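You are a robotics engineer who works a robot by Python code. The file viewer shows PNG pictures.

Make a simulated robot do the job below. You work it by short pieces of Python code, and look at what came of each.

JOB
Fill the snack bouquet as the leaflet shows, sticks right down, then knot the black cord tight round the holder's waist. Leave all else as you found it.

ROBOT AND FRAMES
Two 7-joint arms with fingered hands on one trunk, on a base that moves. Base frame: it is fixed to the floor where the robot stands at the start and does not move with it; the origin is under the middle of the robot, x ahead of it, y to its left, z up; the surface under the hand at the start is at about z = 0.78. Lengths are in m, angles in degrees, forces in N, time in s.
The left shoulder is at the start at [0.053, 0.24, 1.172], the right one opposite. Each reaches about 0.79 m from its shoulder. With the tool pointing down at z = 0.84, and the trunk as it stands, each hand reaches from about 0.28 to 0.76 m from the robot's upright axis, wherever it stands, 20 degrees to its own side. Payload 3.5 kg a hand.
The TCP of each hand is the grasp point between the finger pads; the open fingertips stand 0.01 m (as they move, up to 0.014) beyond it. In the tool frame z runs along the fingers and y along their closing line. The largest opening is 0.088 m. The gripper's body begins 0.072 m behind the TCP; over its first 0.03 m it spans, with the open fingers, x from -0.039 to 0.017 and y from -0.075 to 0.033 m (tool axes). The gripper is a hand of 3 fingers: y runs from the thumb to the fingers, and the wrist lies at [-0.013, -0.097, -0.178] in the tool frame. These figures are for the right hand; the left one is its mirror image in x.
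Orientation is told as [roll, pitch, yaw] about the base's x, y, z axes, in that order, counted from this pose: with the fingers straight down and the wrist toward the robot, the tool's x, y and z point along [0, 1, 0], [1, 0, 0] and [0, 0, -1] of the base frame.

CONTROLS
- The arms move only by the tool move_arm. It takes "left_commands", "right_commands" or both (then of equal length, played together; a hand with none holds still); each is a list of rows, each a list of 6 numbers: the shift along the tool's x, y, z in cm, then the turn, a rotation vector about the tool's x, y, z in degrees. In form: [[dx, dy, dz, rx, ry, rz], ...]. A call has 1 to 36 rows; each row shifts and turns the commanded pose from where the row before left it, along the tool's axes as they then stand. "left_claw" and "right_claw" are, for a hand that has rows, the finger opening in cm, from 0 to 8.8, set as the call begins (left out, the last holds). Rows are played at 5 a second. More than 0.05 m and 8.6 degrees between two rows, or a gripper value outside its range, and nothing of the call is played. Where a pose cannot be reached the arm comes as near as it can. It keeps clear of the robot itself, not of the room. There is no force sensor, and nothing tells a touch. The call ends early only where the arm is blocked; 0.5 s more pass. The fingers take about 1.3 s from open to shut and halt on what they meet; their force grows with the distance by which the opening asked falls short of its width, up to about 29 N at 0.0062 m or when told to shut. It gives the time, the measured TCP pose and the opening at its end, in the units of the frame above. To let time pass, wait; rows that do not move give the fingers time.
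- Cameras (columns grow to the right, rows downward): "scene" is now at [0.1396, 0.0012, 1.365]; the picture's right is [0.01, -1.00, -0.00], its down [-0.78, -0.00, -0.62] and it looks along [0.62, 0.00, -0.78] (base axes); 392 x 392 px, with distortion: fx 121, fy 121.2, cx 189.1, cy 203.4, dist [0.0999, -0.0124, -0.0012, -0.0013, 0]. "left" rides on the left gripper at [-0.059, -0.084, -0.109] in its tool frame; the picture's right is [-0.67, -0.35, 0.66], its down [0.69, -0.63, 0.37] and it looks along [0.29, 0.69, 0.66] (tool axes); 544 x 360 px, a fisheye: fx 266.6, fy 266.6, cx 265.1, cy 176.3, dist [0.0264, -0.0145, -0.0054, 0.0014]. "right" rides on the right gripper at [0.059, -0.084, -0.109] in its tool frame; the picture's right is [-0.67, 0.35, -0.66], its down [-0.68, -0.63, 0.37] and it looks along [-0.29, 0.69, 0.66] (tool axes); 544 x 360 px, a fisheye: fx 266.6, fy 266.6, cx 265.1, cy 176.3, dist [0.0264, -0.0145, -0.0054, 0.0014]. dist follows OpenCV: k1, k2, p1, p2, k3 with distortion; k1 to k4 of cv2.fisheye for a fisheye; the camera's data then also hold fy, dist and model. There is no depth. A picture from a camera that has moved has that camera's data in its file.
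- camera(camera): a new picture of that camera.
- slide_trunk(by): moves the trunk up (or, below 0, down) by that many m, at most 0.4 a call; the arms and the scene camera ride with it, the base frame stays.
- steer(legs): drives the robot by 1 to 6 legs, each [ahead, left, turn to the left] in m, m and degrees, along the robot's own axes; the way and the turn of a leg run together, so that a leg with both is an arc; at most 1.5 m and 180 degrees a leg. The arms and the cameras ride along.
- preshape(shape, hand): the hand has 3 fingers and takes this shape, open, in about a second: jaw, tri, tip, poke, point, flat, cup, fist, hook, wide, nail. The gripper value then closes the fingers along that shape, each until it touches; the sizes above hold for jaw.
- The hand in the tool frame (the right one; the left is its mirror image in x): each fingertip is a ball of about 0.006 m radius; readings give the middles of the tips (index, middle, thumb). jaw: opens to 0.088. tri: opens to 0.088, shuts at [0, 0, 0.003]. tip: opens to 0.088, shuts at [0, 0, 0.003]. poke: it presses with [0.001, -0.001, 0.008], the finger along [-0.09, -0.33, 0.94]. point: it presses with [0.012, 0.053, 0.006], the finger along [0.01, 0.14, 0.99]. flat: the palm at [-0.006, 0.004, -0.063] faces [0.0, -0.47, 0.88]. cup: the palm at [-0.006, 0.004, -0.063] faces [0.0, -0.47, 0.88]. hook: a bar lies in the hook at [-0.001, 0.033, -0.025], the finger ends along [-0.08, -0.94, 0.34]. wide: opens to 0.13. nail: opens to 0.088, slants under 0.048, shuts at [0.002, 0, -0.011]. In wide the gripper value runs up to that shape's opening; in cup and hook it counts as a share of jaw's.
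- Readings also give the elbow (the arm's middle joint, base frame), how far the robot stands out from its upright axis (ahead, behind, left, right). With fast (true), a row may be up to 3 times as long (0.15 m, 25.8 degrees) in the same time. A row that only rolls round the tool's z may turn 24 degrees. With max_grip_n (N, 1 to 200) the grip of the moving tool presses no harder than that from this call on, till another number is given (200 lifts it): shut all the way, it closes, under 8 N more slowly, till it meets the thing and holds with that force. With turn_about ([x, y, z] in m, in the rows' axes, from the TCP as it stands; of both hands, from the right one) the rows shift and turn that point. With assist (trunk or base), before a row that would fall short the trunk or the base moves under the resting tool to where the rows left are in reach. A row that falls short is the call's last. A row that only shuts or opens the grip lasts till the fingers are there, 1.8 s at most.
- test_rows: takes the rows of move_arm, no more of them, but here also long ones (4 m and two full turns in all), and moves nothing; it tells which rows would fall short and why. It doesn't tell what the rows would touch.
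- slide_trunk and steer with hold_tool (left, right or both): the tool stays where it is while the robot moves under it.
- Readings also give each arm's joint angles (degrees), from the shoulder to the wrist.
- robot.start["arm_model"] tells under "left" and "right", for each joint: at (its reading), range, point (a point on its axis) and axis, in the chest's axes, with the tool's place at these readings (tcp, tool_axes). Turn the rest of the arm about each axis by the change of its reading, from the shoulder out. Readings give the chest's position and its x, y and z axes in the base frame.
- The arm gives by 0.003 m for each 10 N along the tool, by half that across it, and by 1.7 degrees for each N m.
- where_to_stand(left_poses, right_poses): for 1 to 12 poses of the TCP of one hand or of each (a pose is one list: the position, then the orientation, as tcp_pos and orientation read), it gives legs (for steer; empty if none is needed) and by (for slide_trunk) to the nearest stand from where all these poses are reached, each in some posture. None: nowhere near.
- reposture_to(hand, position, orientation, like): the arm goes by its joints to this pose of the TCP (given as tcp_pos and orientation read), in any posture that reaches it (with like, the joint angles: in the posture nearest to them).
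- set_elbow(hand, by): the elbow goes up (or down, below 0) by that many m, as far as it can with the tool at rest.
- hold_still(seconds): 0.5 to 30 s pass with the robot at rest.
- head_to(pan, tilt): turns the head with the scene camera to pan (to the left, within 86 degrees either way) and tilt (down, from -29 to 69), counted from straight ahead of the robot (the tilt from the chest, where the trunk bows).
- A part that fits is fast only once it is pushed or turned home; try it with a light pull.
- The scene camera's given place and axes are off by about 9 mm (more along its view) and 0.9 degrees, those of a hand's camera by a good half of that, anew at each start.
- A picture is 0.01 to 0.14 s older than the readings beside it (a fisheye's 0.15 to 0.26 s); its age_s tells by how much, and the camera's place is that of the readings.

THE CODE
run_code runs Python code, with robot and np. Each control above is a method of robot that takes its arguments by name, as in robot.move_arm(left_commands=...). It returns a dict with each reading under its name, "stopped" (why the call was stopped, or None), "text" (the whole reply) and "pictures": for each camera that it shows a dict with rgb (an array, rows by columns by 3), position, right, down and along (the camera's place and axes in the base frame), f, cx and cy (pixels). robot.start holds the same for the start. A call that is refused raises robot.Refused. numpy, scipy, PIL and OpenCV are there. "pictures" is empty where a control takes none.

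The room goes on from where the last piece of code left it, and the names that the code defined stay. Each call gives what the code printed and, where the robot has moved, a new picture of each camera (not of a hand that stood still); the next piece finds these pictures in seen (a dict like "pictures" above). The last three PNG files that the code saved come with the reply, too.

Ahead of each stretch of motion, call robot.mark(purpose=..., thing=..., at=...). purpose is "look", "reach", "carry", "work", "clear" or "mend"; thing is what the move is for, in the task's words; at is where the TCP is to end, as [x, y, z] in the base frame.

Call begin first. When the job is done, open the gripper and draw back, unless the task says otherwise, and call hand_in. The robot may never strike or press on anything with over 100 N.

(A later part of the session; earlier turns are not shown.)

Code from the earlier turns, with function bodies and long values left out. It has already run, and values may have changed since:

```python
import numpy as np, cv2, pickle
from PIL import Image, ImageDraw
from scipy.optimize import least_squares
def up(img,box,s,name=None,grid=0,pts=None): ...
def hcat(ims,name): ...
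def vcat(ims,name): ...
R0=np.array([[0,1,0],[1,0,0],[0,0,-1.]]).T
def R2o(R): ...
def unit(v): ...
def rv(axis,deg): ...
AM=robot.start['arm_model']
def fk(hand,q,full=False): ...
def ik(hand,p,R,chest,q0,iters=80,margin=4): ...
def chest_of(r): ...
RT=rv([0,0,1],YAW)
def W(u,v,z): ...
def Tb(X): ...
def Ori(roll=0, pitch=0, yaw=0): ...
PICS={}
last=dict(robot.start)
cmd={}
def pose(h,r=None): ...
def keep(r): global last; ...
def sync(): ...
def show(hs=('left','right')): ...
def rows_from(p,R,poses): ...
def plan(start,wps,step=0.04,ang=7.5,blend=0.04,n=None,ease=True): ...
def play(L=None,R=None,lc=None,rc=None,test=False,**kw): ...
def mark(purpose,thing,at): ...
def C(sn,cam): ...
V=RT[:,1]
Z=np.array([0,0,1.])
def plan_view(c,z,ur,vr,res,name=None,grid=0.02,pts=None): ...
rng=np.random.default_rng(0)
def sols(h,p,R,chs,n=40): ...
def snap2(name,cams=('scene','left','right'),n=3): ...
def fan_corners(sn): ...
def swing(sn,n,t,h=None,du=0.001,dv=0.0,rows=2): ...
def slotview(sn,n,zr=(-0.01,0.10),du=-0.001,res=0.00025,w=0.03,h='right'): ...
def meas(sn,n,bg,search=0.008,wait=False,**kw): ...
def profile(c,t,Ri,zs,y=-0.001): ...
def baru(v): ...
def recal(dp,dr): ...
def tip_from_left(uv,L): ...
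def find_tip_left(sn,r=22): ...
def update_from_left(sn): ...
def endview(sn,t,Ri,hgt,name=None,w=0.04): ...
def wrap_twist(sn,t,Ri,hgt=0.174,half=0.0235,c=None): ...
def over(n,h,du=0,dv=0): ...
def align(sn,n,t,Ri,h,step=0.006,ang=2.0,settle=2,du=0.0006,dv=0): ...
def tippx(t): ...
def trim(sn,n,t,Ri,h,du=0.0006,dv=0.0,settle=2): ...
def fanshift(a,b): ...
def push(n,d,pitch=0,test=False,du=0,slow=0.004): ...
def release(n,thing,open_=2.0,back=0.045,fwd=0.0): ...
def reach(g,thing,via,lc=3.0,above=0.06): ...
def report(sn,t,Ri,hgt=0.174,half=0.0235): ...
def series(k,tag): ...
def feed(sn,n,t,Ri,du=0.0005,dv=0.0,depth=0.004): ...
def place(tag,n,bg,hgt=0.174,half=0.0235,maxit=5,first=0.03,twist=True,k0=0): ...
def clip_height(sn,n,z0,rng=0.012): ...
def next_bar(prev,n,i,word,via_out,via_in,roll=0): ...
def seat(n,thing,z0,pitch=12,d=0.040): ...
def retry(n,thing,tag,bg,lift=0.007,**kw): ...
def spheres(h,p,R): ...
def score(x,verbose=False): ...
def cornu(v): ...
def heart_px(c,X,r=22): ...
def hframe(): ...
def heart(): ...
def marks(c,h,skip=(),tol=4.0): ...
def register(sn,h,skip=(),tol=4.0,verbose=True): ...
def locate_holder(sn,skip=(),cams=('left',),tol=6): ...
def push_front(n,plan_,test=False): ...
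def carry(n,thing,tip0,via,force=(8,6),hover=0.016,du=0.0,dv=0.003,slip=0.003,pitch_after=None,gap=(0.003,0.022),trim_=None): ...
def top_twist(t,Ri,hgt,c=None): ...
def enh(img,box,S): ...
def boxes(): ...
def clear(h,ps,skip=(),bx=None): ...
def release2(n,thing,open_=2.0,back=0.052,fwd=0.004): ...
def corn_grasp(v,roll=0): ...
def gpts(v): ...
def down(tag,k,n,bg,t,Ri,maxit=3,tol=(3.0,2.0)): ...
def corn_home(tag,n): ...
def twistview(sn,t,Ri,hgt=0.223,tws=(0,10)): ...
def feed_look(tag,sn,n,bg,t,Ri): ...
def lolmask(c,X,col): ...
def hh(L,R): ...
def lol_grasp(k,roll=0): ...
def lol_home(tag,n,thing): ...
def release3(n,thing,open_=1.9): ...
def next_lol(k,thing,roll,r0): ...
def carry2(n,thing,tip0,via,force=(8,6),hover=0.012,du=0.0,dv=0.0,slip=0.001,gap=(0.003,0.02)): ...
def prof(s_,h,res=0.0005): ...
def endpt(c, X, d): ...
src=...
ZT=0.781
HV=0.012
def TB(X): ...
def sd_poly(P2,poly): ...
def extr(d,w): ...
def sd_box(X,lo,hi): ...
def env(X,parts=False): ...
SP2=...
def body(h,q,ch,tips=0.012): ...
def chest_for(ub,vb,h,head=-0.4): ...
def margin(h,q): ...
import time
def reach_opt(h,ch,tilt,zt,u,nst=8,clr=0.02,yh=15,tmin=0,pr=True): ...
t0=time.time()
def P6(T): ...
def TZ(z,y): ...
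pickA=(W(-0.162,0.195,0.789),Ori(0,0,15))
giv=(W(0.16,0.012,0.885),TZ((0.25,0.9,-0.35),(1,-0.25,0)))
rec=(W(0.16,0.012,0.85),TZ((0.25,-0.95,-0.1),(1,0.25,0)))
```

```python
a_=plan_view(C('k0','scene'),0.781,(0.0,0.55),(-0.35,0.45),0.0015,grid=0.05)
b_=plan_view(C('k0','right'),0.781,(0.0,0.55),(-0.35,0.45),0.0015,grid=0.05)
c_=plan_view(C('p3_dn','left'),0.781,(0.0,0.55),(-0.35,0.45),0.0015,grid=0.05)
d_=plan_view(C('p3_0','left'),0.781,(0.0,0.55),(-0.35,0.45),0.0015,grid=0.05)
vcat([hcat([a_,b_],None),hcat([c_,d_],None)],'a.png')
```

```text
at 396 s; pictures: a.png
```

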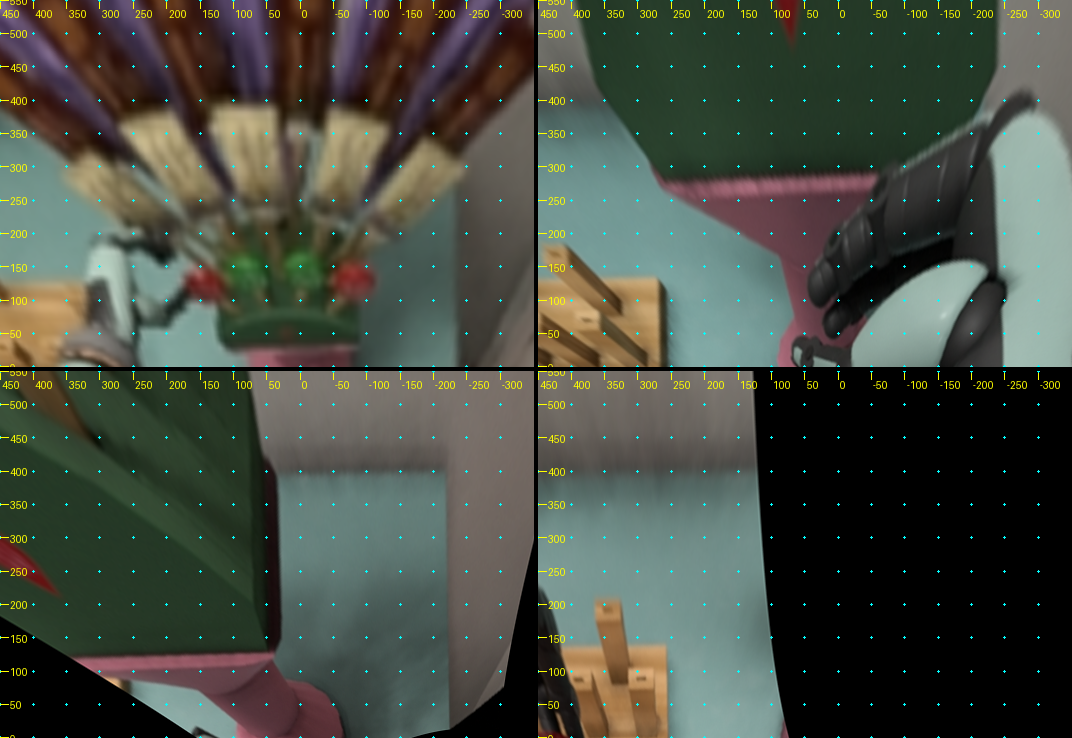

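```python
src=open('lib11.py').read().replace("0.31-u","0.39-u"); open('lib11.py','w').write(src); exec(src)
IDX=np.r_[0:9,12:21]
def ho_opt(h,ch,tcp,clr=0.035,nst=6,tmin=55,yh=15,pr=True,q0s=None):
    sg=1 if h=='right' else -1; best=[]
    def f(q):
        X,r,p,R=body(h,q,ch); o=env(X,True); tb=o.pop('table'); d=np.minimum(np.min(list(o.values()),0),tb+0.012)-r; tl=np.degrees(np.arccos(-R[2,2]))
        return np.r_[5*np.minimum(d-clr,0),10*(p[1:]-tcp[1:]),0.6*(p[0]-tcp[0]),np.radians(max(0,tmin-tl))*3,3*max(0,abs(R[2,1])-np.sin(np.radians(yh))),0.004*np.minimum(margin(h,q)-25,0),0.004*min(0,q[3]-35)]
    for i in range(nst):
        Rg=TZ((rng.uniform(-0.3,0.1),sg,rng.uniform(-0.6,0)),(1,0,0))
        q0,e_,_=ik(h,W(*tcp),Rg,ch,np.array([60,20,-50,60,0,-10,100])+rng.uniform(-1,1,7)*[20,10,30,20,90,50,60],40)
        s=least_squares(f,q0,x_scale=10,max_nfev=60); best.append((s.cost,s.x))
    c_,q=min(best,key=lambda a:a[0]); X,r,p,R=body(h,q,ch); d=env(X)-r
    if pr: print('  ',h,'tcp',p.round(3),'z',R[:,2].round(2),'y',R[:,1].round(2),'clr',d.min().round(3),np.argmin(d),'wrist',X[2].round(2),'elbow',X[12].round(2),'q',q.round(0))
    return q
for hgt in(0,-0.05,-0.1):
    ch=chest_for(-0.475,0.02,hgt); print('trunk',hgt)
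    ho_opt('right',ch,np.array([0.15,0.012,0.895])); ho_opt('left',ch,np.array([0.15,0.012,0.86]))
```

```text
trunk 0
   right tcp [0.15  0.012 0.895] z [-0.2   0.98  0.03] y [ 0.94  0.21 -0.26] clr 0.035 0 wrist [ 0.09 -0.18  0.9 ] elbow [-0.18 -0.24  0.99] q [ 54.  13. -22.  35. 138. -59.  18.]
   left tcp [0.172 0.012 0.86 ] z [-0.25 -0.82 -0.51] y [ 0.96 -0.13 -0.26] clr 0.034 0 wrist [0.12 0.18 0.97] elbow [-0.14  0.27  1.04] q [ 66.  18. -47.  34. 119. -49.  28.]
trunk -0.05
   right tcp [0.15  0.012 0.895] z [-0.23  0.97  0.04] y [ 0.95  0.23 -0.23] clr 0.038 0 wrist [ 0.1  -0.18  0.9 ] elbow [-0.13 -0.31  1.02] q [ 71.  35. -82.  54.   9.  42. 146.]
   left tcp [0.15  0.012 0.86 ] z [-0.33 -0.94 -0.08] y [ 0.93 -0.31 -0.17] clr 0.035 2 wrist [0.12 0.21 0.88] elbow [-0.12  0.3   1.02] q [ 75.  27. -94.  38.  10.  56. 137.]
trunk -0.1
   right tcp [0.15  0.012 0.895] z [-0.2   0.98  0.05] y [ 0.95  0.2  -0.25] clr 0.036 0 wrist [ 0.09 -0.18  0.9 ] elbow [-0.1  -0.31  1.07] q [  93.   42. -113.   70.   55.   45.  123.]
   left tcp [0.15  0.012 0.86 ] z [-0.35 -0.93 -0.1 ] y [ 0.93 -0.34 -0.13] clr 0.035 17 wrist [0.12 0.21 0.88] elbow [-0.11  0.34  0.99] q [ 76.  36. -80.  55.  -4.  45. 147.]
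at 396 s; pictures: none, as the robot has not moved
```

```python
def follow(h,ps,q0,ch,pr=True):
    q=np.array(q0,float); out=[]
    for T in ps:
        q,e_,_=ik(h,*T,ch,q,margin=3); X,r,p,R=body(h,q,ch); o=env(X,True); d=np.min(list(o.values()),0)-r; i=np.argmin(d)
        out.append((round(float(d[i]),3),int(i),min(o,key=lambda k:o[k][i]),round(float(e_),4),round(float(margin(h,q).min()))))
    if pr: print(h,'min clr',min(out),'max err',max(o[3] for o in out),'min margin',min(o[4] for o in out),'q end',q.round(0))
    return q,out
ch0=chest_of(last); show()
Lw=(W(-0.12,0.40,1.17),Ori(-35,15,-10)); Rw=(W(-0.162,0.085,1.085),Ori(0,0,10))
pl=Tb(cmd['left'][0])
Lp=[(W(pl[0]-0.025,pl[1]+0.05,pl[2]+0.01),cmd['left'][1]),Lw]
Rp=[(W(-0.15,0.01,0.97),Ori(45,8,-12)),Rw]
a=plan(cmd['left'],Lp,step=0.04,n=14); a=plan(cmd['left'],Lp,step=0.04); b=plan(cmd['right'],Rp,step=0.04); print(len(a),len(b))
b=[cmd['right']]*2+b
ql,_=follow('left',a,last['left_joint angles'],ch0); qr,_=follow('right',b,last['right_joint angles'],ch0)
print(min(hh(a[min(i,len(a)-1)],b[i]) for i in range(len(b)))); play(L=a,R=b,test=True)
ch1=chest_for(-0.48,0.04,-0.08)
follow('right',[(W(-0.162,0.195,z),Rw[1]) for z in(0.855,0.82,0.789)],qr,ch1); follow('left',[(W(-0.12,0.51,0.94),Lw[1])],ql,ch1)
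```

```text
left uvz [-0.0602  0.1055  1.0547] rpy(table) [-35.2 -30.1  20.9] gap 0.0185 q [30.2, 64.4, -70.0, 131.1, -9.5, -77.1, 150.2] elb [-0.34  0.41  1.21]
right uvz [-0.1309  0.004   0.9251] rpy(table) [ 63.9  -6.5 -25.9] gap 0.0143 q [5.2, 11.9, -62.3, 94.2, -48.0, -48.4, 158.8] elb [-0.43 -0.35  1.03]
t 395.9 stopped None
10 11
left min clr (0.023, 11, 'lolly', 0.0, 11) max err 0.0002 min margin 5 q end [-37.  85.  27.  98. -52.  49. 142.]
right min clr (0.048, 6, 'tray', 0.0001, 13) max err 0.0002 min margin 5 q end [  37.  -18.  -53.   99.   43. -141.  106.]
(0.091, 0, 0)
TEST 13 right hand would fall short: row 11 (row 11: the arm would meet the robot's body; short by 0.01 m and 4.0 degrees; another posture of the arm reaches the last pose; with assist the robot looks for a place from which the rows are in reach)
left fingertips at the last pose, as now bent (base frame): [[0.507, 0.095, 1.172], [0.507, 0.106, 1.163], [0.476, 0.097, 1.163]]
right fingertips at the last pose, as now bent (base frame): [[0.496, -0.211, 1.083], [0.5, -0.224, 1.083], [0.472, -0.223, 1.083]]
right min clr (-0.002, 10, 'table', 0.0, 14) max err 0.0001 min margin 4 q end [  48.   -9.  -68.  102.   51. -141.  125.]
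left min clr (0.098, 10, 'rack', 0.0, 18) max err 0.0 min margin 18 q end [-48.  76.  47. 106. -54.  52. 141.]
at 396 s; pictures: scene
```

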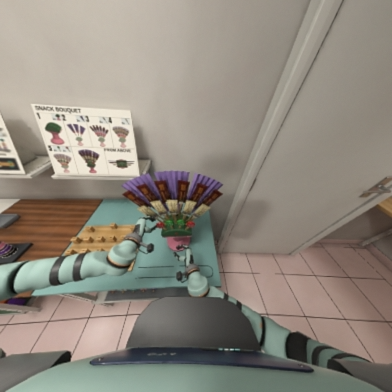

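```python
for sh in (0.13,0.15,0.17):
    for yaw in (10,20,30):
        T=(W(-0.162,0.195-sh,0.789),Ori(0,0,yaw)); T0=(T[0]+Z*0.06,T[1])
        b=plan(cmd['right'],[T0,T],step=0.04); r=robot.test_rows(right_commands=rows_from(*cmd['right'],b)); q,o=follow('right',b,last['right_joint angles'],ch0,False)
        print(sh,yaw,len(b),r['text'].split('\n')[0][:170],q.round(0))
```

```text
0.13 10 12 every row is in reach [ 29. -11. -75.  56.   7. -73. 100.]
0.13 20 13 every row is in reach [ 33.  -6. -81.  60.  12. -67.  94.]
0.13 30 14 every row is in reach [ 39.  -3. -88.  62.  18. -60.  89.]
0.15 10 12 every row is in reach [ 27.  -6. -75.  62.   8. -75. 100.]
0.15 20 13 every row is in reach [ 33.  -2. -81.  65.  13. -68.  95.]
0.15 30 14 every row is in reach [ 39.   1. -88.  67.  18. -61.  90.]
0.17 10 12 every row is in reach [ 27.  -2. -75.  68.   9. -76. 100.]
0.17 20 13 every row is in reach [ 32.   2. -82.  70.  13. -69.  95.]
0.17 30 14 every row is in reach [ 39.   5. -89.  72.  18. -61.  91.]
at 396 s; pictures: scene
```

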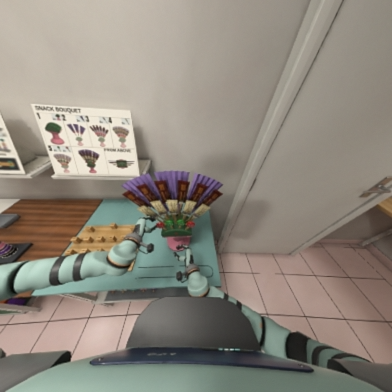

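```python
Lw=(W(-0.05,0.31,1.15),Ori(-45,25,0)); Rw=(W(-0.164,0.065,0.865),Ori(0,0,12))
Lp=[(W(pl[0]-0.02,pl[1]+0.06,pl[2]+0.005),cmd['left'][1]),Lw]
Rp=[(W(-0.15,0.02,0.92),Ori(40,5,-10)),Rw]
a=plan(cmd['left'],Lp,step=0.035); b=plan(cmd['right'],Rp,step=0.04); print(len(a),len(b))
ql,ol=follow('left',a,last['left_joint angles'],ch0); qr,orr=follow('right',b,last['right_joint angles'],ch0)
hd=min(hh(a[min(i,len(a)-1)],b[i]) for i in range(len(b))); print(hd); r=play(L=a,R=b,test=True)
if 'every row' in r['text'] and min(ol)[0]>0.01 and min(orr)[0]>0.02 and hd[0]>0.03:
    mark('reach','black cord',W(-0.162,0.195,0.789))
    play(L=a,R=b,lc=3.0,rc=2.2)
    r=keep(robot.steer(legs=[[0,0.13,0]])); print(r['stopped'],last['robot x, y, heading']); sync(); show()
    keep(robot.hold_still(seconds=0.5)); s=snap2('k1',('scene','left','right'),n=3)
    plan_view(C('k1','right'),0.7827,(-0.24,-0.10),(0.10,0.28),0.00025,'a.png',grid=0.01)
```

```text
9 12
left min clr (0.019, 11, 'lolly', 0.0, 12) max err 0.0001 min margin 5 q end [-18.  90.  -3. 114. -36.   0. 166.]
right min clr (0.049, 6, 'tray', 0.0, 18) max err 0.0 min margin 17 q end [ 28.  -6. -71.  77.  16. -90.  97.]
(0.085, 0, 0)
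TEST 12 every row is in reach
left fingertips at the last pose, as now bent (base frame): [[0.586, 0.019, 1.155], [0.585, 0.028, 1.144], [0.557, 0.011, 1.142]]
right fingertips at the last pose, as now bent (base frame): [[0.496, -0.23, 0.862], [0.5, -0.243, 0.862], [0.472, -0.243, 0.862]]
left rows 12 err mm [ 0.9 -0.  -1.9] deg [-0.04 -0.13  0.13] gap 0.0288
right rows 12 err mm [ 1.3 -0.4  1.1] deg [-0.04  0.2  -0.1 ] gap 0.0208
None [0.1682, -0.2829, 6.2]
left uvz [-0.0487  0.4411  1.1483] rpy(table) [-47.9 -17.5  18.4] gap 0.0288 q [-19.0, 90.2, -2.5, 114.7, -39.0, -0.5, 169.6] elb [-0.47  0.6   1.32]
right uvz [-0.1632  0.1952  0.8658] rpy(table) [ 0.1  0.3 11.9] gap 0.0208 q [32.2, -4.0, -74.3, 78.5, 20.7, -91.7, 101.4] elb [-0.31 -0.12  1.08]
t 400.6 stopped None
at 401 s; pictures: scene, right, left, a.png
```

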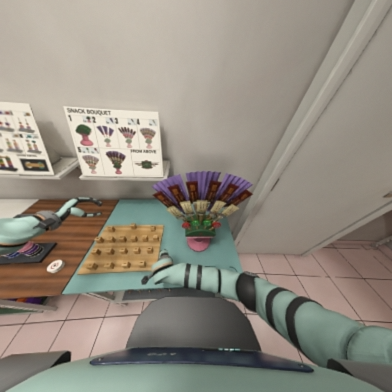

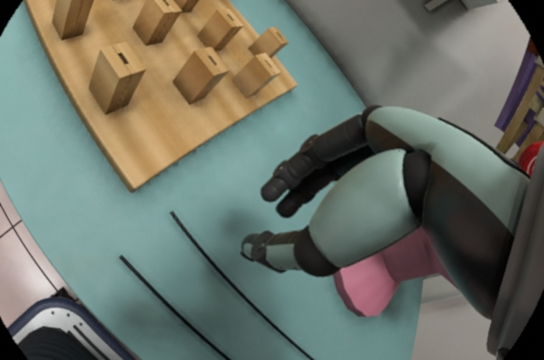

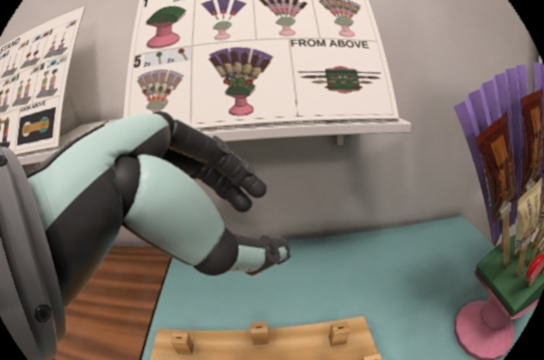

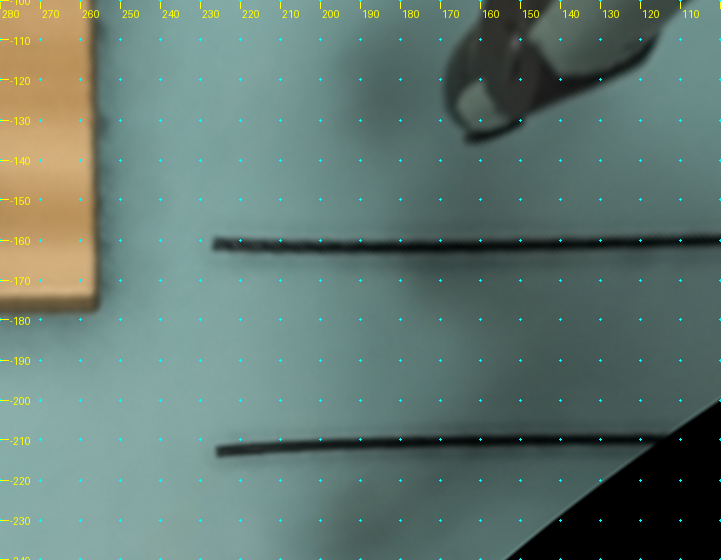

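```python
Rg=Ori(0,0,12); g=(W(-0.1617,0.197,0.7885),Rg)
mark('reach','black cord',g[0])
play(R=[(W(-0.162,0.197,z),Rg) for z in(0.845,0.818,0.80,0.792)]+[g])
keep(robot.hold_still(seconds=0.5)); s=snap2('k2',('right',),n=3); show(('right',)); print(last['right_fingertips'])
c=C('k2','right'); hcat([up(c['rgb'],(170,130,370,310),3),plan_view(c,0.7827,(-0.20,-0.12),(0.15,0.24),0.0002,grid=0.01)],'a.png')
```

```text
right rows 5 err mm [ 0.4 -1.2  1.7] deg [-0.06 -0.22  0.1 ] gap 0.0212
right uvz [-0.1613  0.1959  0.7902] rpy(table) [-0.1 -0.1 12.1] gap 0.0213 q [37.8, -8.7, -87.3, 57.7, 18.3, -73.7, 109.2] elb [-0.3  -0.1   1.09]
t 403.0 stopped None
[[0.0049, 0.017, 0.0031], [-0.0092, 0.0172, 0.0026], [-0.0004, -0.0188, 0.0024]]
at 403 s; pictures: scene, right, a.png
```

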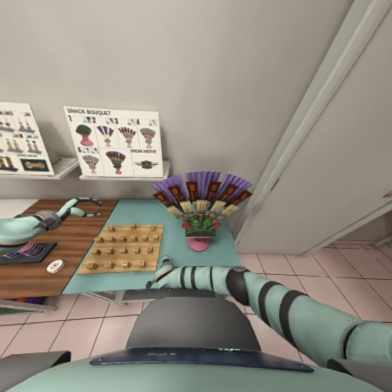

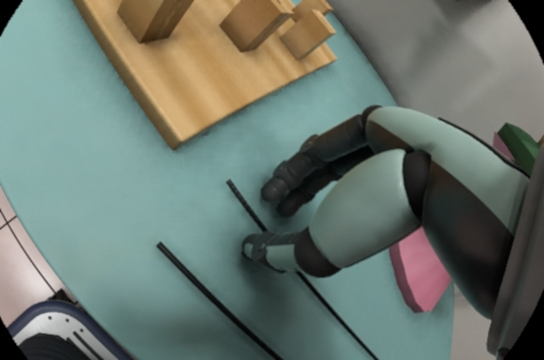

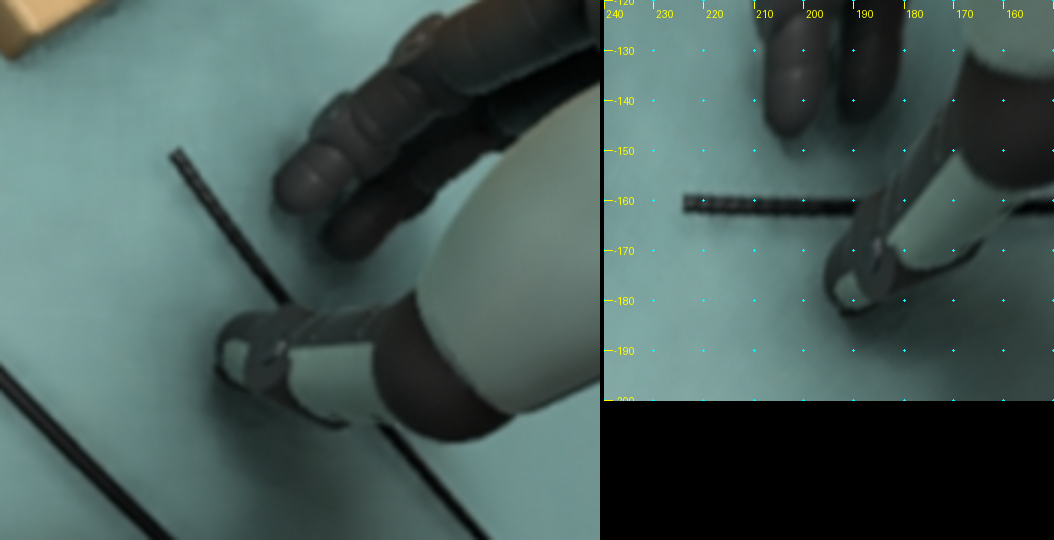

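```python
p,R=cmd['right']
play(R=[(p-Z*0.0015,R)]*4,rc=0,max_grip_n=20); print(last['right_fingertips']); s=snap2('k3',('right',),n=2)
mark('carry','black cord',W(0.15,0.012,0.895))
play(R=[(W(-0.1615,0.196,0.793),R),(W(-0.160,0.192,0.808),R),(W(-0.157,0.183,0.83),R)])
keep(robot.hold_still(seconds=0.5)); s=snap2('k4',('right','scene'),n=3); print(last['right_fingertips'])
hcat([up(PICS[k]['right']['rgb'],(170,130,370,310),2.8) for k in('k3','k4')],'a.png')
```

```text
right rows 4 err mm [-0.5 -0.1  3.6] deg [-0.14  0.17  0.2 ] gap 0.0
[[0.0048, 0.0017, 0.0026], [-0.0086, -0.0005, 0.003], [-0.0007, -0.0115, 0.0037]]
right rows 3 err mm [3.6 0.5 2.7] deg [-0.06 -0.22  0.1 ] gap 0.0
[[0.0067, 0.0009, 0.0025], [-0.0096, 0.0004, 0.0032], [-0.0014, 0.0015, 0.0012]]
at 407 s; pictures: scene, right, a.png
```

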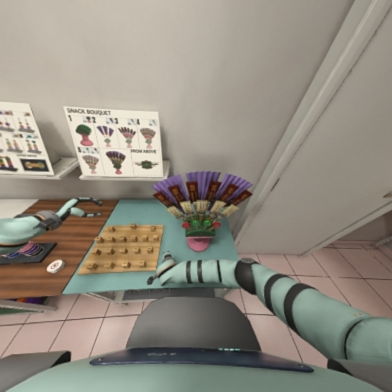

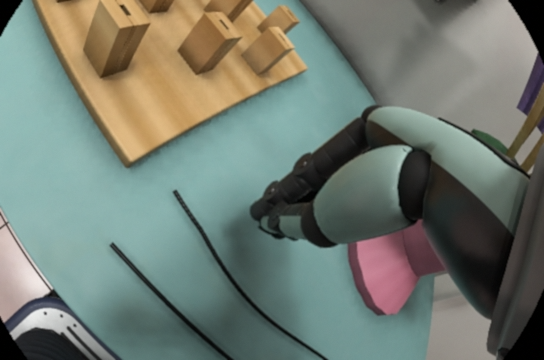

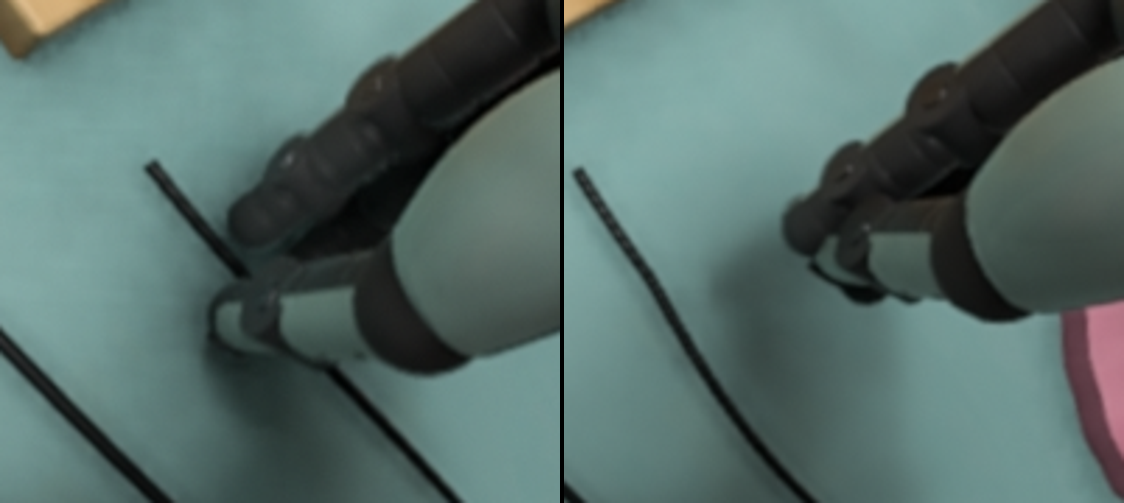

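```python
hcat([plan_view(C(k,'right'),0.7827,(-0.235,-0.125),(0.08,0.24),0.0003,grid=0.01) for k in('k3','k4')],'a.png')
hcat([up(np.clip(PICS[k]['right']['rgb']*1.8,0,255).astype(np.uint8),(225,170,315,280),6) for k in('k2','k3')],'b.png')
print(robot.start.keys()); print(robot.start.get('text','')[:3000])
```

```text
dict_keys(['stopped', 'text', 't', 'left_tcp_pos', 'left_orientation', 'left_finger_gap', 'left_shape', 'left_fingertips', 'left_joint angles', 'left_elbow', 'right_tcp_pos', 'right_orientation', 'right_finger_gap', 'right_shape', 'right_fingertips', 'right_joint angles', 'right_elbow', 'trunk travel left (down, up)', 'robot x, y, heading', 'stands out', 'chest position', 'chest axes', 'head pan, tilt', 'pictures', 'arm_model'])
t: 0.0
left_tcp_pos: [0.4031, 0.2342, 0.9824]
left_orientation: [0.0, 0.1, 0.0]
left_finger_gap: 0.0877
left_shape: jaw
left_fingertips: [[-0.0047, 0.0492, 0.0015], [0.0088, 0.0508, 0.0031], [-0.0001, -0.0507, 0.0003]]
left_joint angles: [26.4, 30.4, -2.7, 141.1, 98.6, -161.0, 104.0]
left_elbow: [0.1821, 0.3782, 0.9355]
right_tcp_pos: [0.4023, -0.0429, 1.2427]
right_orientation: [0.1, 0.0, 0.1]
right_finger_gap: 0.0876
right_shape: jaw
right_fingertips: [[0.0052, 0.0491, 0.0026], [-0.0086, 0.0494, 0.003], [0.0005, -0.0499, 0.0008]]
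right_joint angles: [133.1, 56.6, -77.8, 113.2, -117.7, 107.7, -128.2]
right_elbow: [0.2611, -0.3415, 1.3987]
trunk travel left (down, up): [-0.25, 0.205]
robot x, y, heading: [-0.0012, 0.0023, 0.1]
stands out: [0.467, 0.23, 0.446, 0.396]
chest position: [0.0069, 0.0001, 1.1736]
chest axes: [[0.9935, -0.0001, -0.1141], [0.0, 1.0, -0.0005], [0.1141, 0.0005, 0.9935]]
head pan, tilt: [0.4, 45.0]
at 407 s; pictures: a.png, b.png
```

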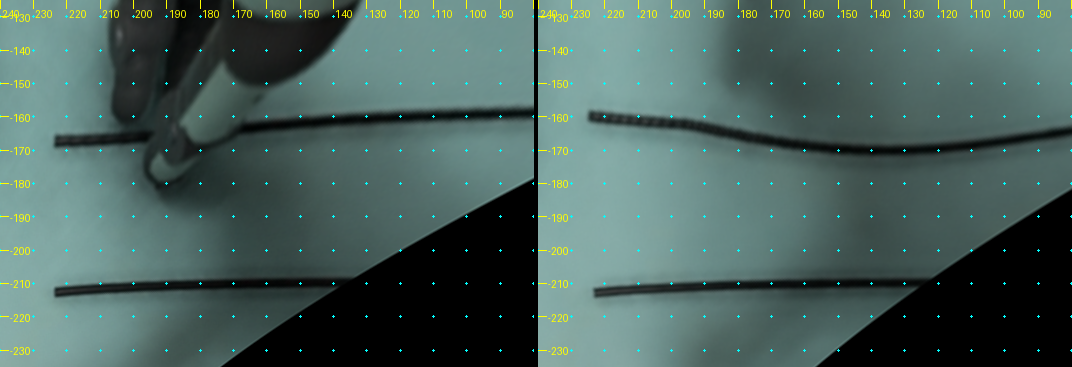

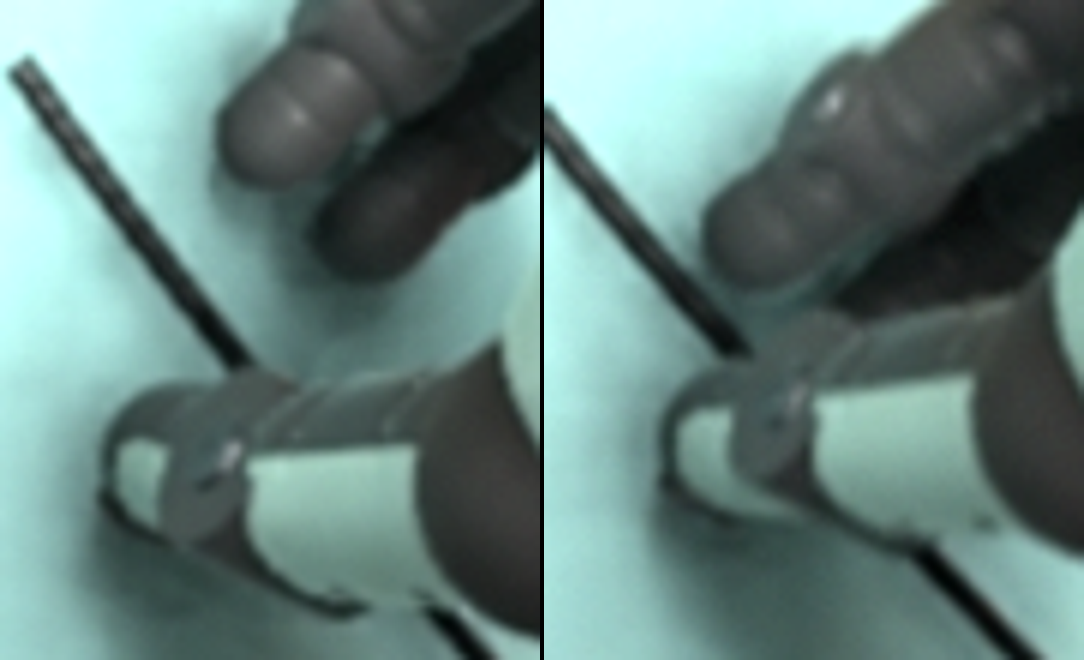

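```python
Rg=Ori(0,0,0); g=(W(-0.1625,0.198,0.7885),Rg)
rows=[(W(-0.160,0.19,0.822),Ori(0,0,7)),(W(-0.1625,0.197,0.808),Ori(0,0,2)),(W(-0.1625,0.198,0.797),Rg),(W(-0.1625,0.198,0.791),Rg),g]
r=play(R=rows,test=True); assert 'every row' in r['text']
mark('mend','black cord',g[0]); play(R=rows,rc=1.4,max_grip_n=5)
keep(robot.hold_still(seconds=0.5)); s=snap2('k5',('right',),n=3); show(('right',)); print(last['right_fingertips'])
c=C('k5','right'); hcat([up(np.clip(c['rgb']*1.5,0,255).astype(np.uint8),(205,160,335,290),4),plan_view(c,0.7827,(-0.20,-0.12),(0.15,0.24),0.0002,grid=0.01)],'a.png')
```

```text
TEST 5 right hand would fall short: row 3 (row 3: the arm would meet the robot's body; short by 0.012 m and 2.0 degrees; the last pose is in reach with the trunk moved by -0.05 m; with assist the robot looks for a place from which the rows are in reach)
right fingertips at the last pose, as now bent (base frame): [[0.47, -0.103, 0.787], [0.475, -0.116, 0.786], [0.473, -0.109, 0.788]]
Traceback (most recent call last):
  File "code200", line 3, in <module>
    r=play(R=rows,test=True); assert 'every row' in r['text']
                                     ^^^^^^^^^^^^^^^^^^^^^^^^
AssertionError
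at 409 s; pictures: scene
```

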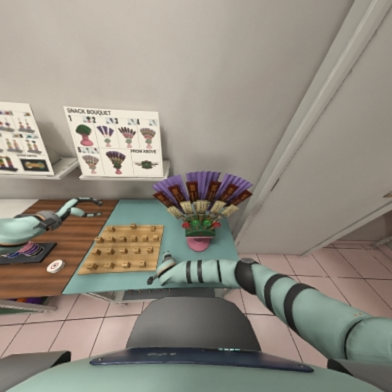

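```python
for yw in (7,9,12):
    Rg=Ori(0,0,yw); g=(W(-0.1625,0.198,0.7885),Rg)
    rows=[(W(-0.160,0.19,0.822),Ori(0,0,11)),(W(-0.1625,0.197,0.808),Rg),(W(-0.1625,0.198,0.797),Rg),(W(-0.1625,0.198,0.791),Rg),g]
    r=play(R=rows,test=True)
    if 'every row' in r['text']: break
assert 'every row' in r['text']
mark('mend','black cord',g[0]); play(R=rows,rc=1.4,max_grip_n=5)
keep(robot.hold_still(seconds=0.5)); s=snap2('k5',('right',),n=3); show(('right',)); print(last['right_fingertips'])
c=C('k5','right'); hcat([up(np.clip(c['rgb']*1.5,0,255).astype(np.uint8),(205,160,335,290),4),plan_view(c,0.7827,(-0.20,-0.12),(0.15,0.24),0.0002,grid=0.01)],'a.png')
```

```text
TEST 5 every row is in reach
right fingertips at the last pose, as now bent (base frame): [[0.469, -0.103, 0.787], [0.477, -0.116, 0.785], [0.474, -0.109, 0.788]]
right rows 5 err mm [ 0.2 -1.5  2. ] deg [-0.21  0.07  0.2 ] gap 0.0119
right uvz [-0.162   0.1967  0.7904] rpy(table) [-0.2  0.1  7.2] gap 0.0129 q [40.0, -10.6, -90.4, 55.7, 22.5, -77.3, 116.9] elb [-0.3  -0.08  1.1 ]
t 413.1 stopped None
[[0.005, 0.0139, 0.0034], [-0.0091, 0.0129, 0.0033], [0.0006, -0.0148, 0.0031]]
at 413 s; pictures: scene, right, a.png
```

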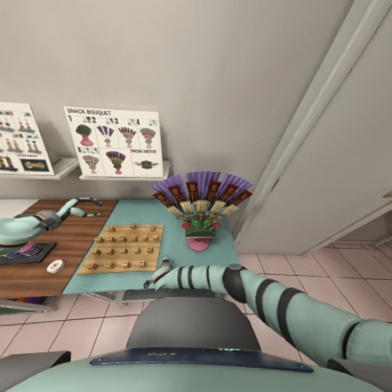

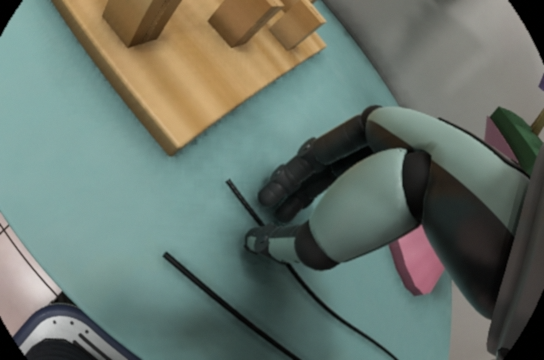

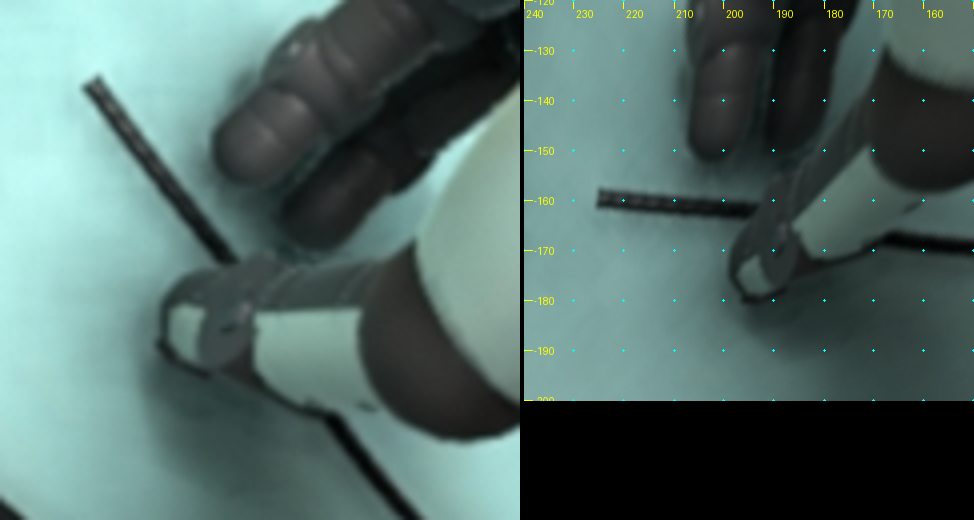

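```python
p,R=cmd['right']
play(R=[(p-Z*0.0005,R)]*5,rc=0,max_grip_n=5); print(last['right_fingertips'],last['t'])
keep(robot.hold_still(seconds=0.5)); s=snap2('k6',('right',),n=3); print(last['right_fingertips'],last['right_finger_gap'],Tb(pose('right')[0]))
c=C('k6','right'); hcat([up(np.clip(c['rgb']*1.5,0,255).astype(np.uint8),(205,160,335,290),4),plan_view(c,0.7827,(-0.20,-0.12),(0.15,0.24),0.0002,grid=0.01)],'a.png')
```

```text
right rows 5 err mm [ 0.3 -1.   3.6] deg [-0.12  0.19  0.3 ] gap 0.0001
[[0.0052, -0.0001, 0.0029], [-0.0086, -0.0001, 0.0043], [-0.001, -0.0052, 0.0036]] 414.4
[[0.0052, -0.0001, 0.0029], [-0.0086, -0.0001, 0.0043], [-0.001, -0.0052, 0.0036]] 0.0001 [-0.1619  0.197   0.7915]
at 415 s; pictures: scene, right, a.png
```

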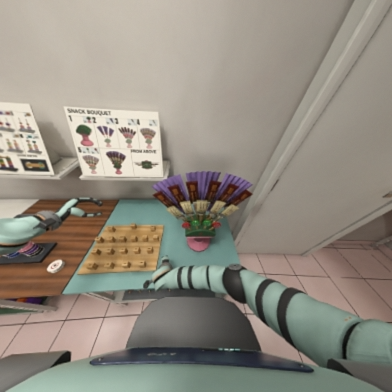

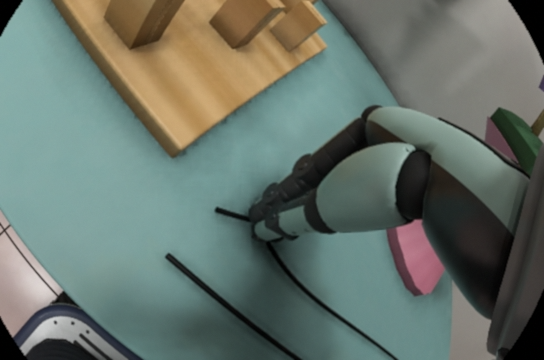

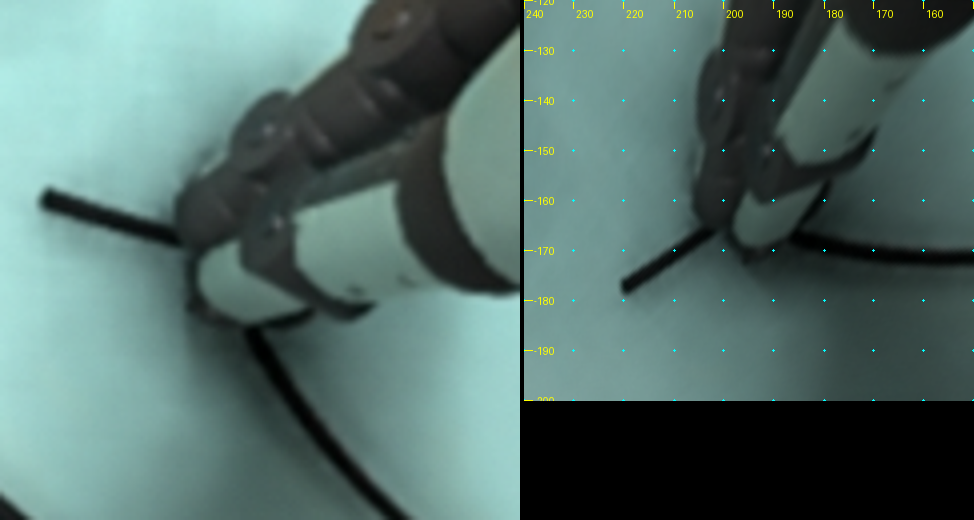

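```python
p,R=cmd['right']; mark('carry','black cord',W(0.15,0.012,0.895))
play(R=[(p+Z*0.002,R),(p+Z*0.006,R),(p+Z*0.014,R),(p+Z*0.026-V*0.003,R),(p+Z*0.042-V*0.010,R)]); print(last['right_fingertips'])
keep(robot.hold_still(seconds=0.5)); s=snap2('k7',('right','scene'),n=3); print(last['right_fingertips'],last['right_finger_gap'])
c=C('k7','right'); up(np.clip(c['rgb']*1.5,0,255).astype(np.uint8),(170,150,380,360),3.5,'a.png')
```

```text
right rows 5 err mm [ 1.8 -0.9  1. ] deg [-0.21  0.07  0.3 ] gap 0.0001
[[0.0049, 0.0022, 0.0029], [-0.0083, 0.0018, 0.0028], [-0.0011, -0.0034, 0.0022]]
[[0.0049, 0.0022, 0.0029], [-0.0088, 0.0006, 0.0031], [-0.0011, -0.0034, 0.0022]] 0.0001
at 417 s; pictures: scene, right, a.png
```

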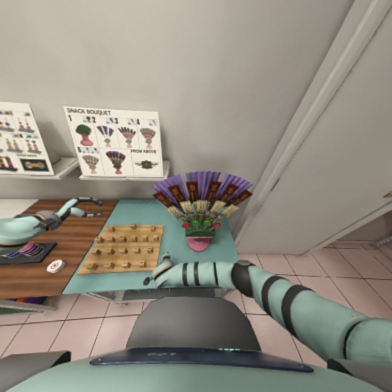

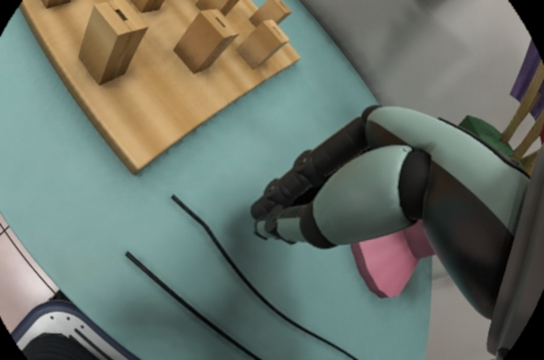

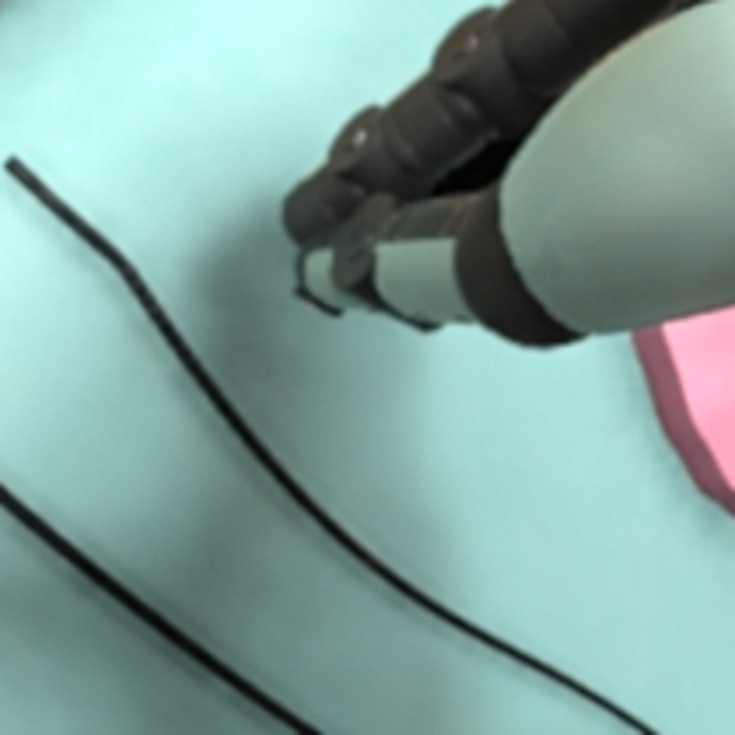

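```python
mark('mend','black cord',W(-0.166,0.185,0.789))
r=keep(robot.preshape(shape='tip',hand='right')); print(r['text'][:1500])
keep(robot.hold_still(seconds=0.5)); s=snap2('k8',('right',),n=3); c=C('k8','right')
hcat([Image.fromarray(np.clip(c['rgb']*1.4,0,255).astype(np.uint8)),plan_view(C('k7','right'),0.7827,(-0.235,-0.125),(0.08,0.24),0.0003,grid=0.01)],'a.png')
```

```text
t: 418.2
left_tcp_pos: [0.5581, 0.1465, 1.1479]
left_orientation: [-47.7, -17.5, 24.7]
left_finger_gap: 0.0288
left_shape: jaw
left_fingertips: [[-0.0043, 0.0197, 0.0026], [0.0089, 0.0211, 0.0042], [0.0014, -0.0216, 0.0021]]
left_joint angles: [-19.0, 90.0, -2.4, 114.6, -39.1, -0.3, 169.5]
left_elbow: [0.118, 0.2573, 1.3246]
right_tcp_pos: [0.4742, -0.1168, 0.8314]
right_orientation: [-0.2, 0.1, 13.7]
right_finger_gap: 0.0823
right_shape: tip
right_fingertips: [[0.0011, 0.0465, 0.0032], [-0.0077, -0.0036, -0.0377], [-0.0001, -0.0466, 0.0023]]
right_joint angles: [40.4, -4.7, -86.1, 70.3, 26.6, -88.5, 116.9]
right_elbow: [0.3848, -0.4255, 1.0988]
trunk travel left (down, up): [-0.403, 0.052]
robot x, y, heading: [0.1682, -0.2832, 6.2]
stands out: [0.467, 0.234, 0.605, 0.305]
chest position: [0.143, -0.2831, 1.3298]
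chest axes: [[0.9944, 0.1055, -0.0091], [-0.1055, 0.9944, -0.0021], [0.0088, 0.0031, 1.0]]
head pan, tilt: [0.4, 45.0]
at 419 s; pictures: scene, right, a.png
```

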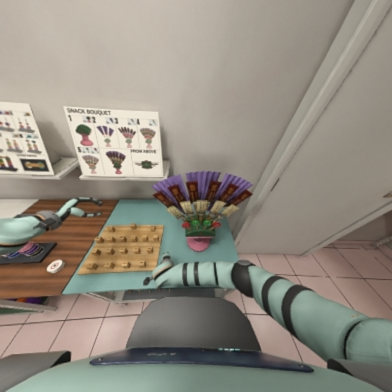

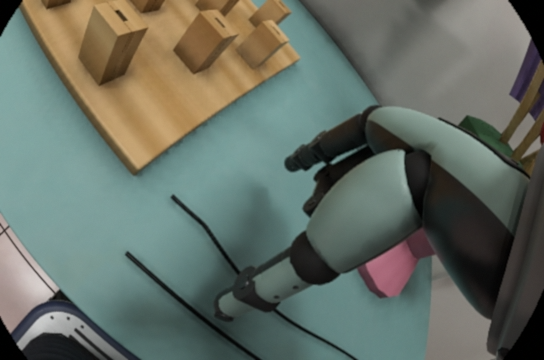

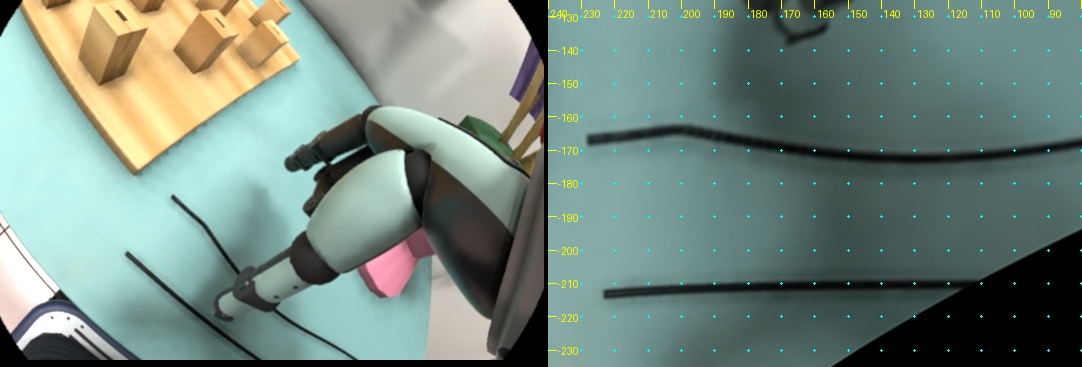

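```python
Rg=Ori(0,0,7); g=(W(-0.1648,0.195,0.7885),Rg)
rows=[(W(-0.164,0.191,0.826),Rg),(W(-0.1648,0.194,0.818),Rg),(W(-0.1648,0.195,0.808),Rg),(W(-0.1648,0.195,0.80),Rg),(W(-0.1648,0.195,0.794),Rg),(W(-0.1648,0.195,0.790),Rg),g]
r=play(R=rows,test=True); assert 'every row' in r['text']
play(R=rows,rc=1.2,max_grip_n=5)
keep(robot.hold_still(seconds=0.5)); s=snap2('k9',('right',),n=3); print(last['right_fingertips'],Tb(pose('right')[0]))
def near(k,h='right',box=(205,160,335,290),S=4): return up(np.clip(PICS[k][h]['rgb']*1.5,0,255).astype(np.uint8),box,S)
c=C('k9','right'); hcat([near('k9'),plan_view(c,0.7827,(-0.20,-0.12),(0.15,0.24),0.0002,grid=0.01)],'a.png')
```

```text
TEST 7 every row is in reach
right fingertips at the last pose, as now bent (base frame): [[0.517, -0.099, 0.787], [0.468, -0.118, 0.827], [0.421, -0.122, 0.787]]
right rows 7 err mm [ 0.4 -1.   1.2] deg [-0.21  0.07  0.3 ] gap 0.0161
[[0.0008, 0.0046, 0.0023], [-0.0067, -0.0035, -0.0459], [0.0006, -0.0092, 0.0007]] [-0.164   0.1944  0.788 ]
at 421 s; pictures: scene, right, a.png
```

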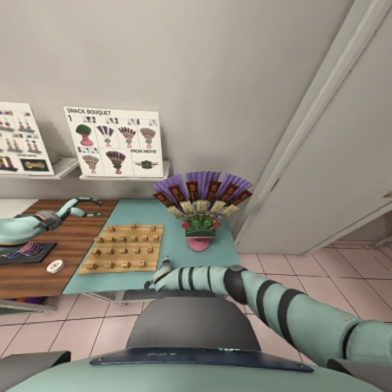

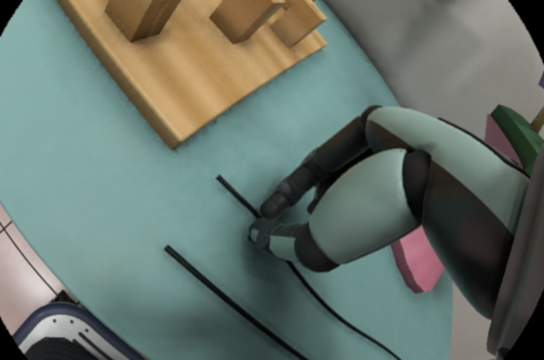

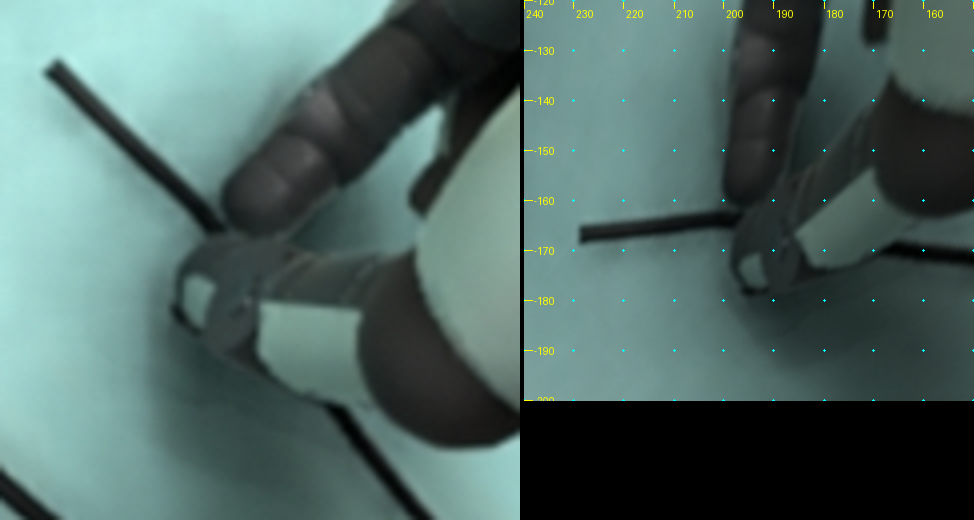

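```python
p,R=cmd['right']
play(R=[(p-Z*0.001,R)]*4,rc=0,max_grip_n=5); print(last['right_fingertips'],last['t'])
keep(robot.hold_still(seconds=0.5)); s=snap2('k10',('right',),n=3); print(last['right_fingertips'],last['right_finger_gap'],Tb(pose('right')[0]),Tb(PICS['k10']['right']['tool'][0]),Tb(PICS['k9']['right']['tool'][0]),Tb(PICS['k6']['right']['tool'][0]),Tb(PICS['k5']['right']['tool'][0]))
c=C('k10','right'); hcat([near('k10'),plan_view(c,0.7827,(-0.20,-0.12),(0.15,0.24),0.0002,grid=0.01)],'a.png')
```

```text
right rows 4 err mm [ 0.6 -1.5  1.3] deg [-0.2  -0.02  0.3 ] gap 0.006
[[0.0015, 0.0031, 0.0019], [-0.0073, -0.0025, -0.0479], [-0.0007, -0.0067, 0.0006]] 422.1
[[0.0015, 0.0031, 0.0019], [-0.0073, -0.0025, -0.0479], [-0.0007, -0.0067, 0.0006]] 0.0059 [-0.1643  0.1935  0.7888] [-0.165   0.1937  0.7879] [-0.1645  0.1948  0.7883] [-0.1623  0.1972  0.7906] [-0.1621  0.1966  0.7901]
at 423 s; pictures: scene, right, a.png
```

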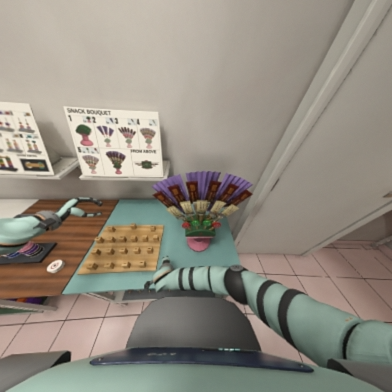

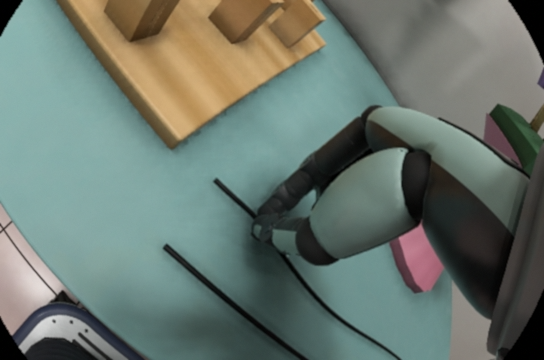

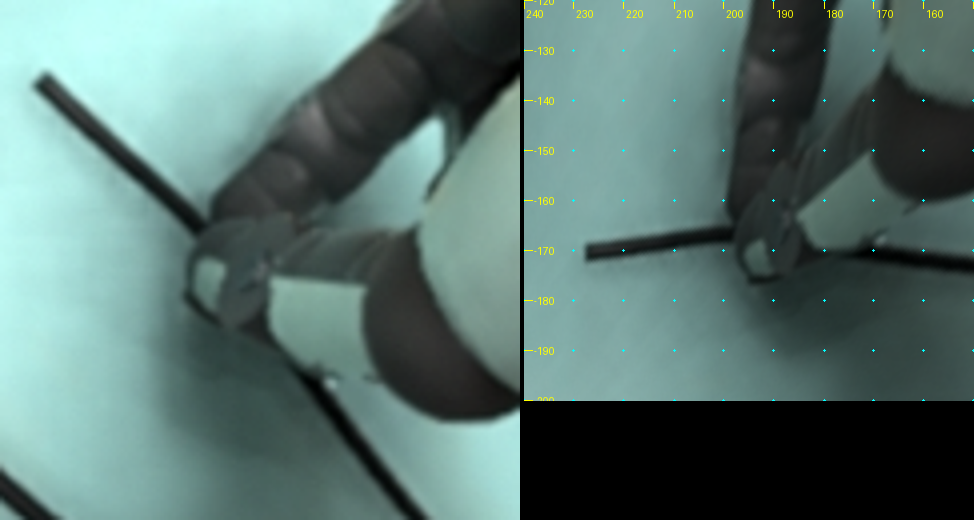

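```python
p,R=cmd['right']; mark('carry','black cord',W(0.15,0.012,0.895))
play(R=[(p+Z*0.002,R),(p+Z*0.006,R),(p+Z*0.013,R),(p+Z*0.022-V*0.002,R)]); print(last['right_fingertips'])
keep(robot.hold_still(seconds=0.5)); s=snap2('k11',('right',),n=3); print(last['right_fingertips'],last['right_finger_gap'])
near('k11',box=(170,150,380,360),S=3.5).save('a.png')
```

```text
right rows 4 err mm [ 1.  -1.7 -0.1] deg [-0.21  0.07  0.2 ] gap 0.0001
[[0.0014, 0.0042, 0.0032], [-0.007, -0.0031, -0.0401], [0.0011, -0.0058, 0.0028]]
[[0.0014, 0.0001, 0.0031], [-0.007, -0.0035, -0.0425], [-0.0008, -0.0064, 0.0033]] 0.0001
at 424 s; pictures: scene, right, a.png
```

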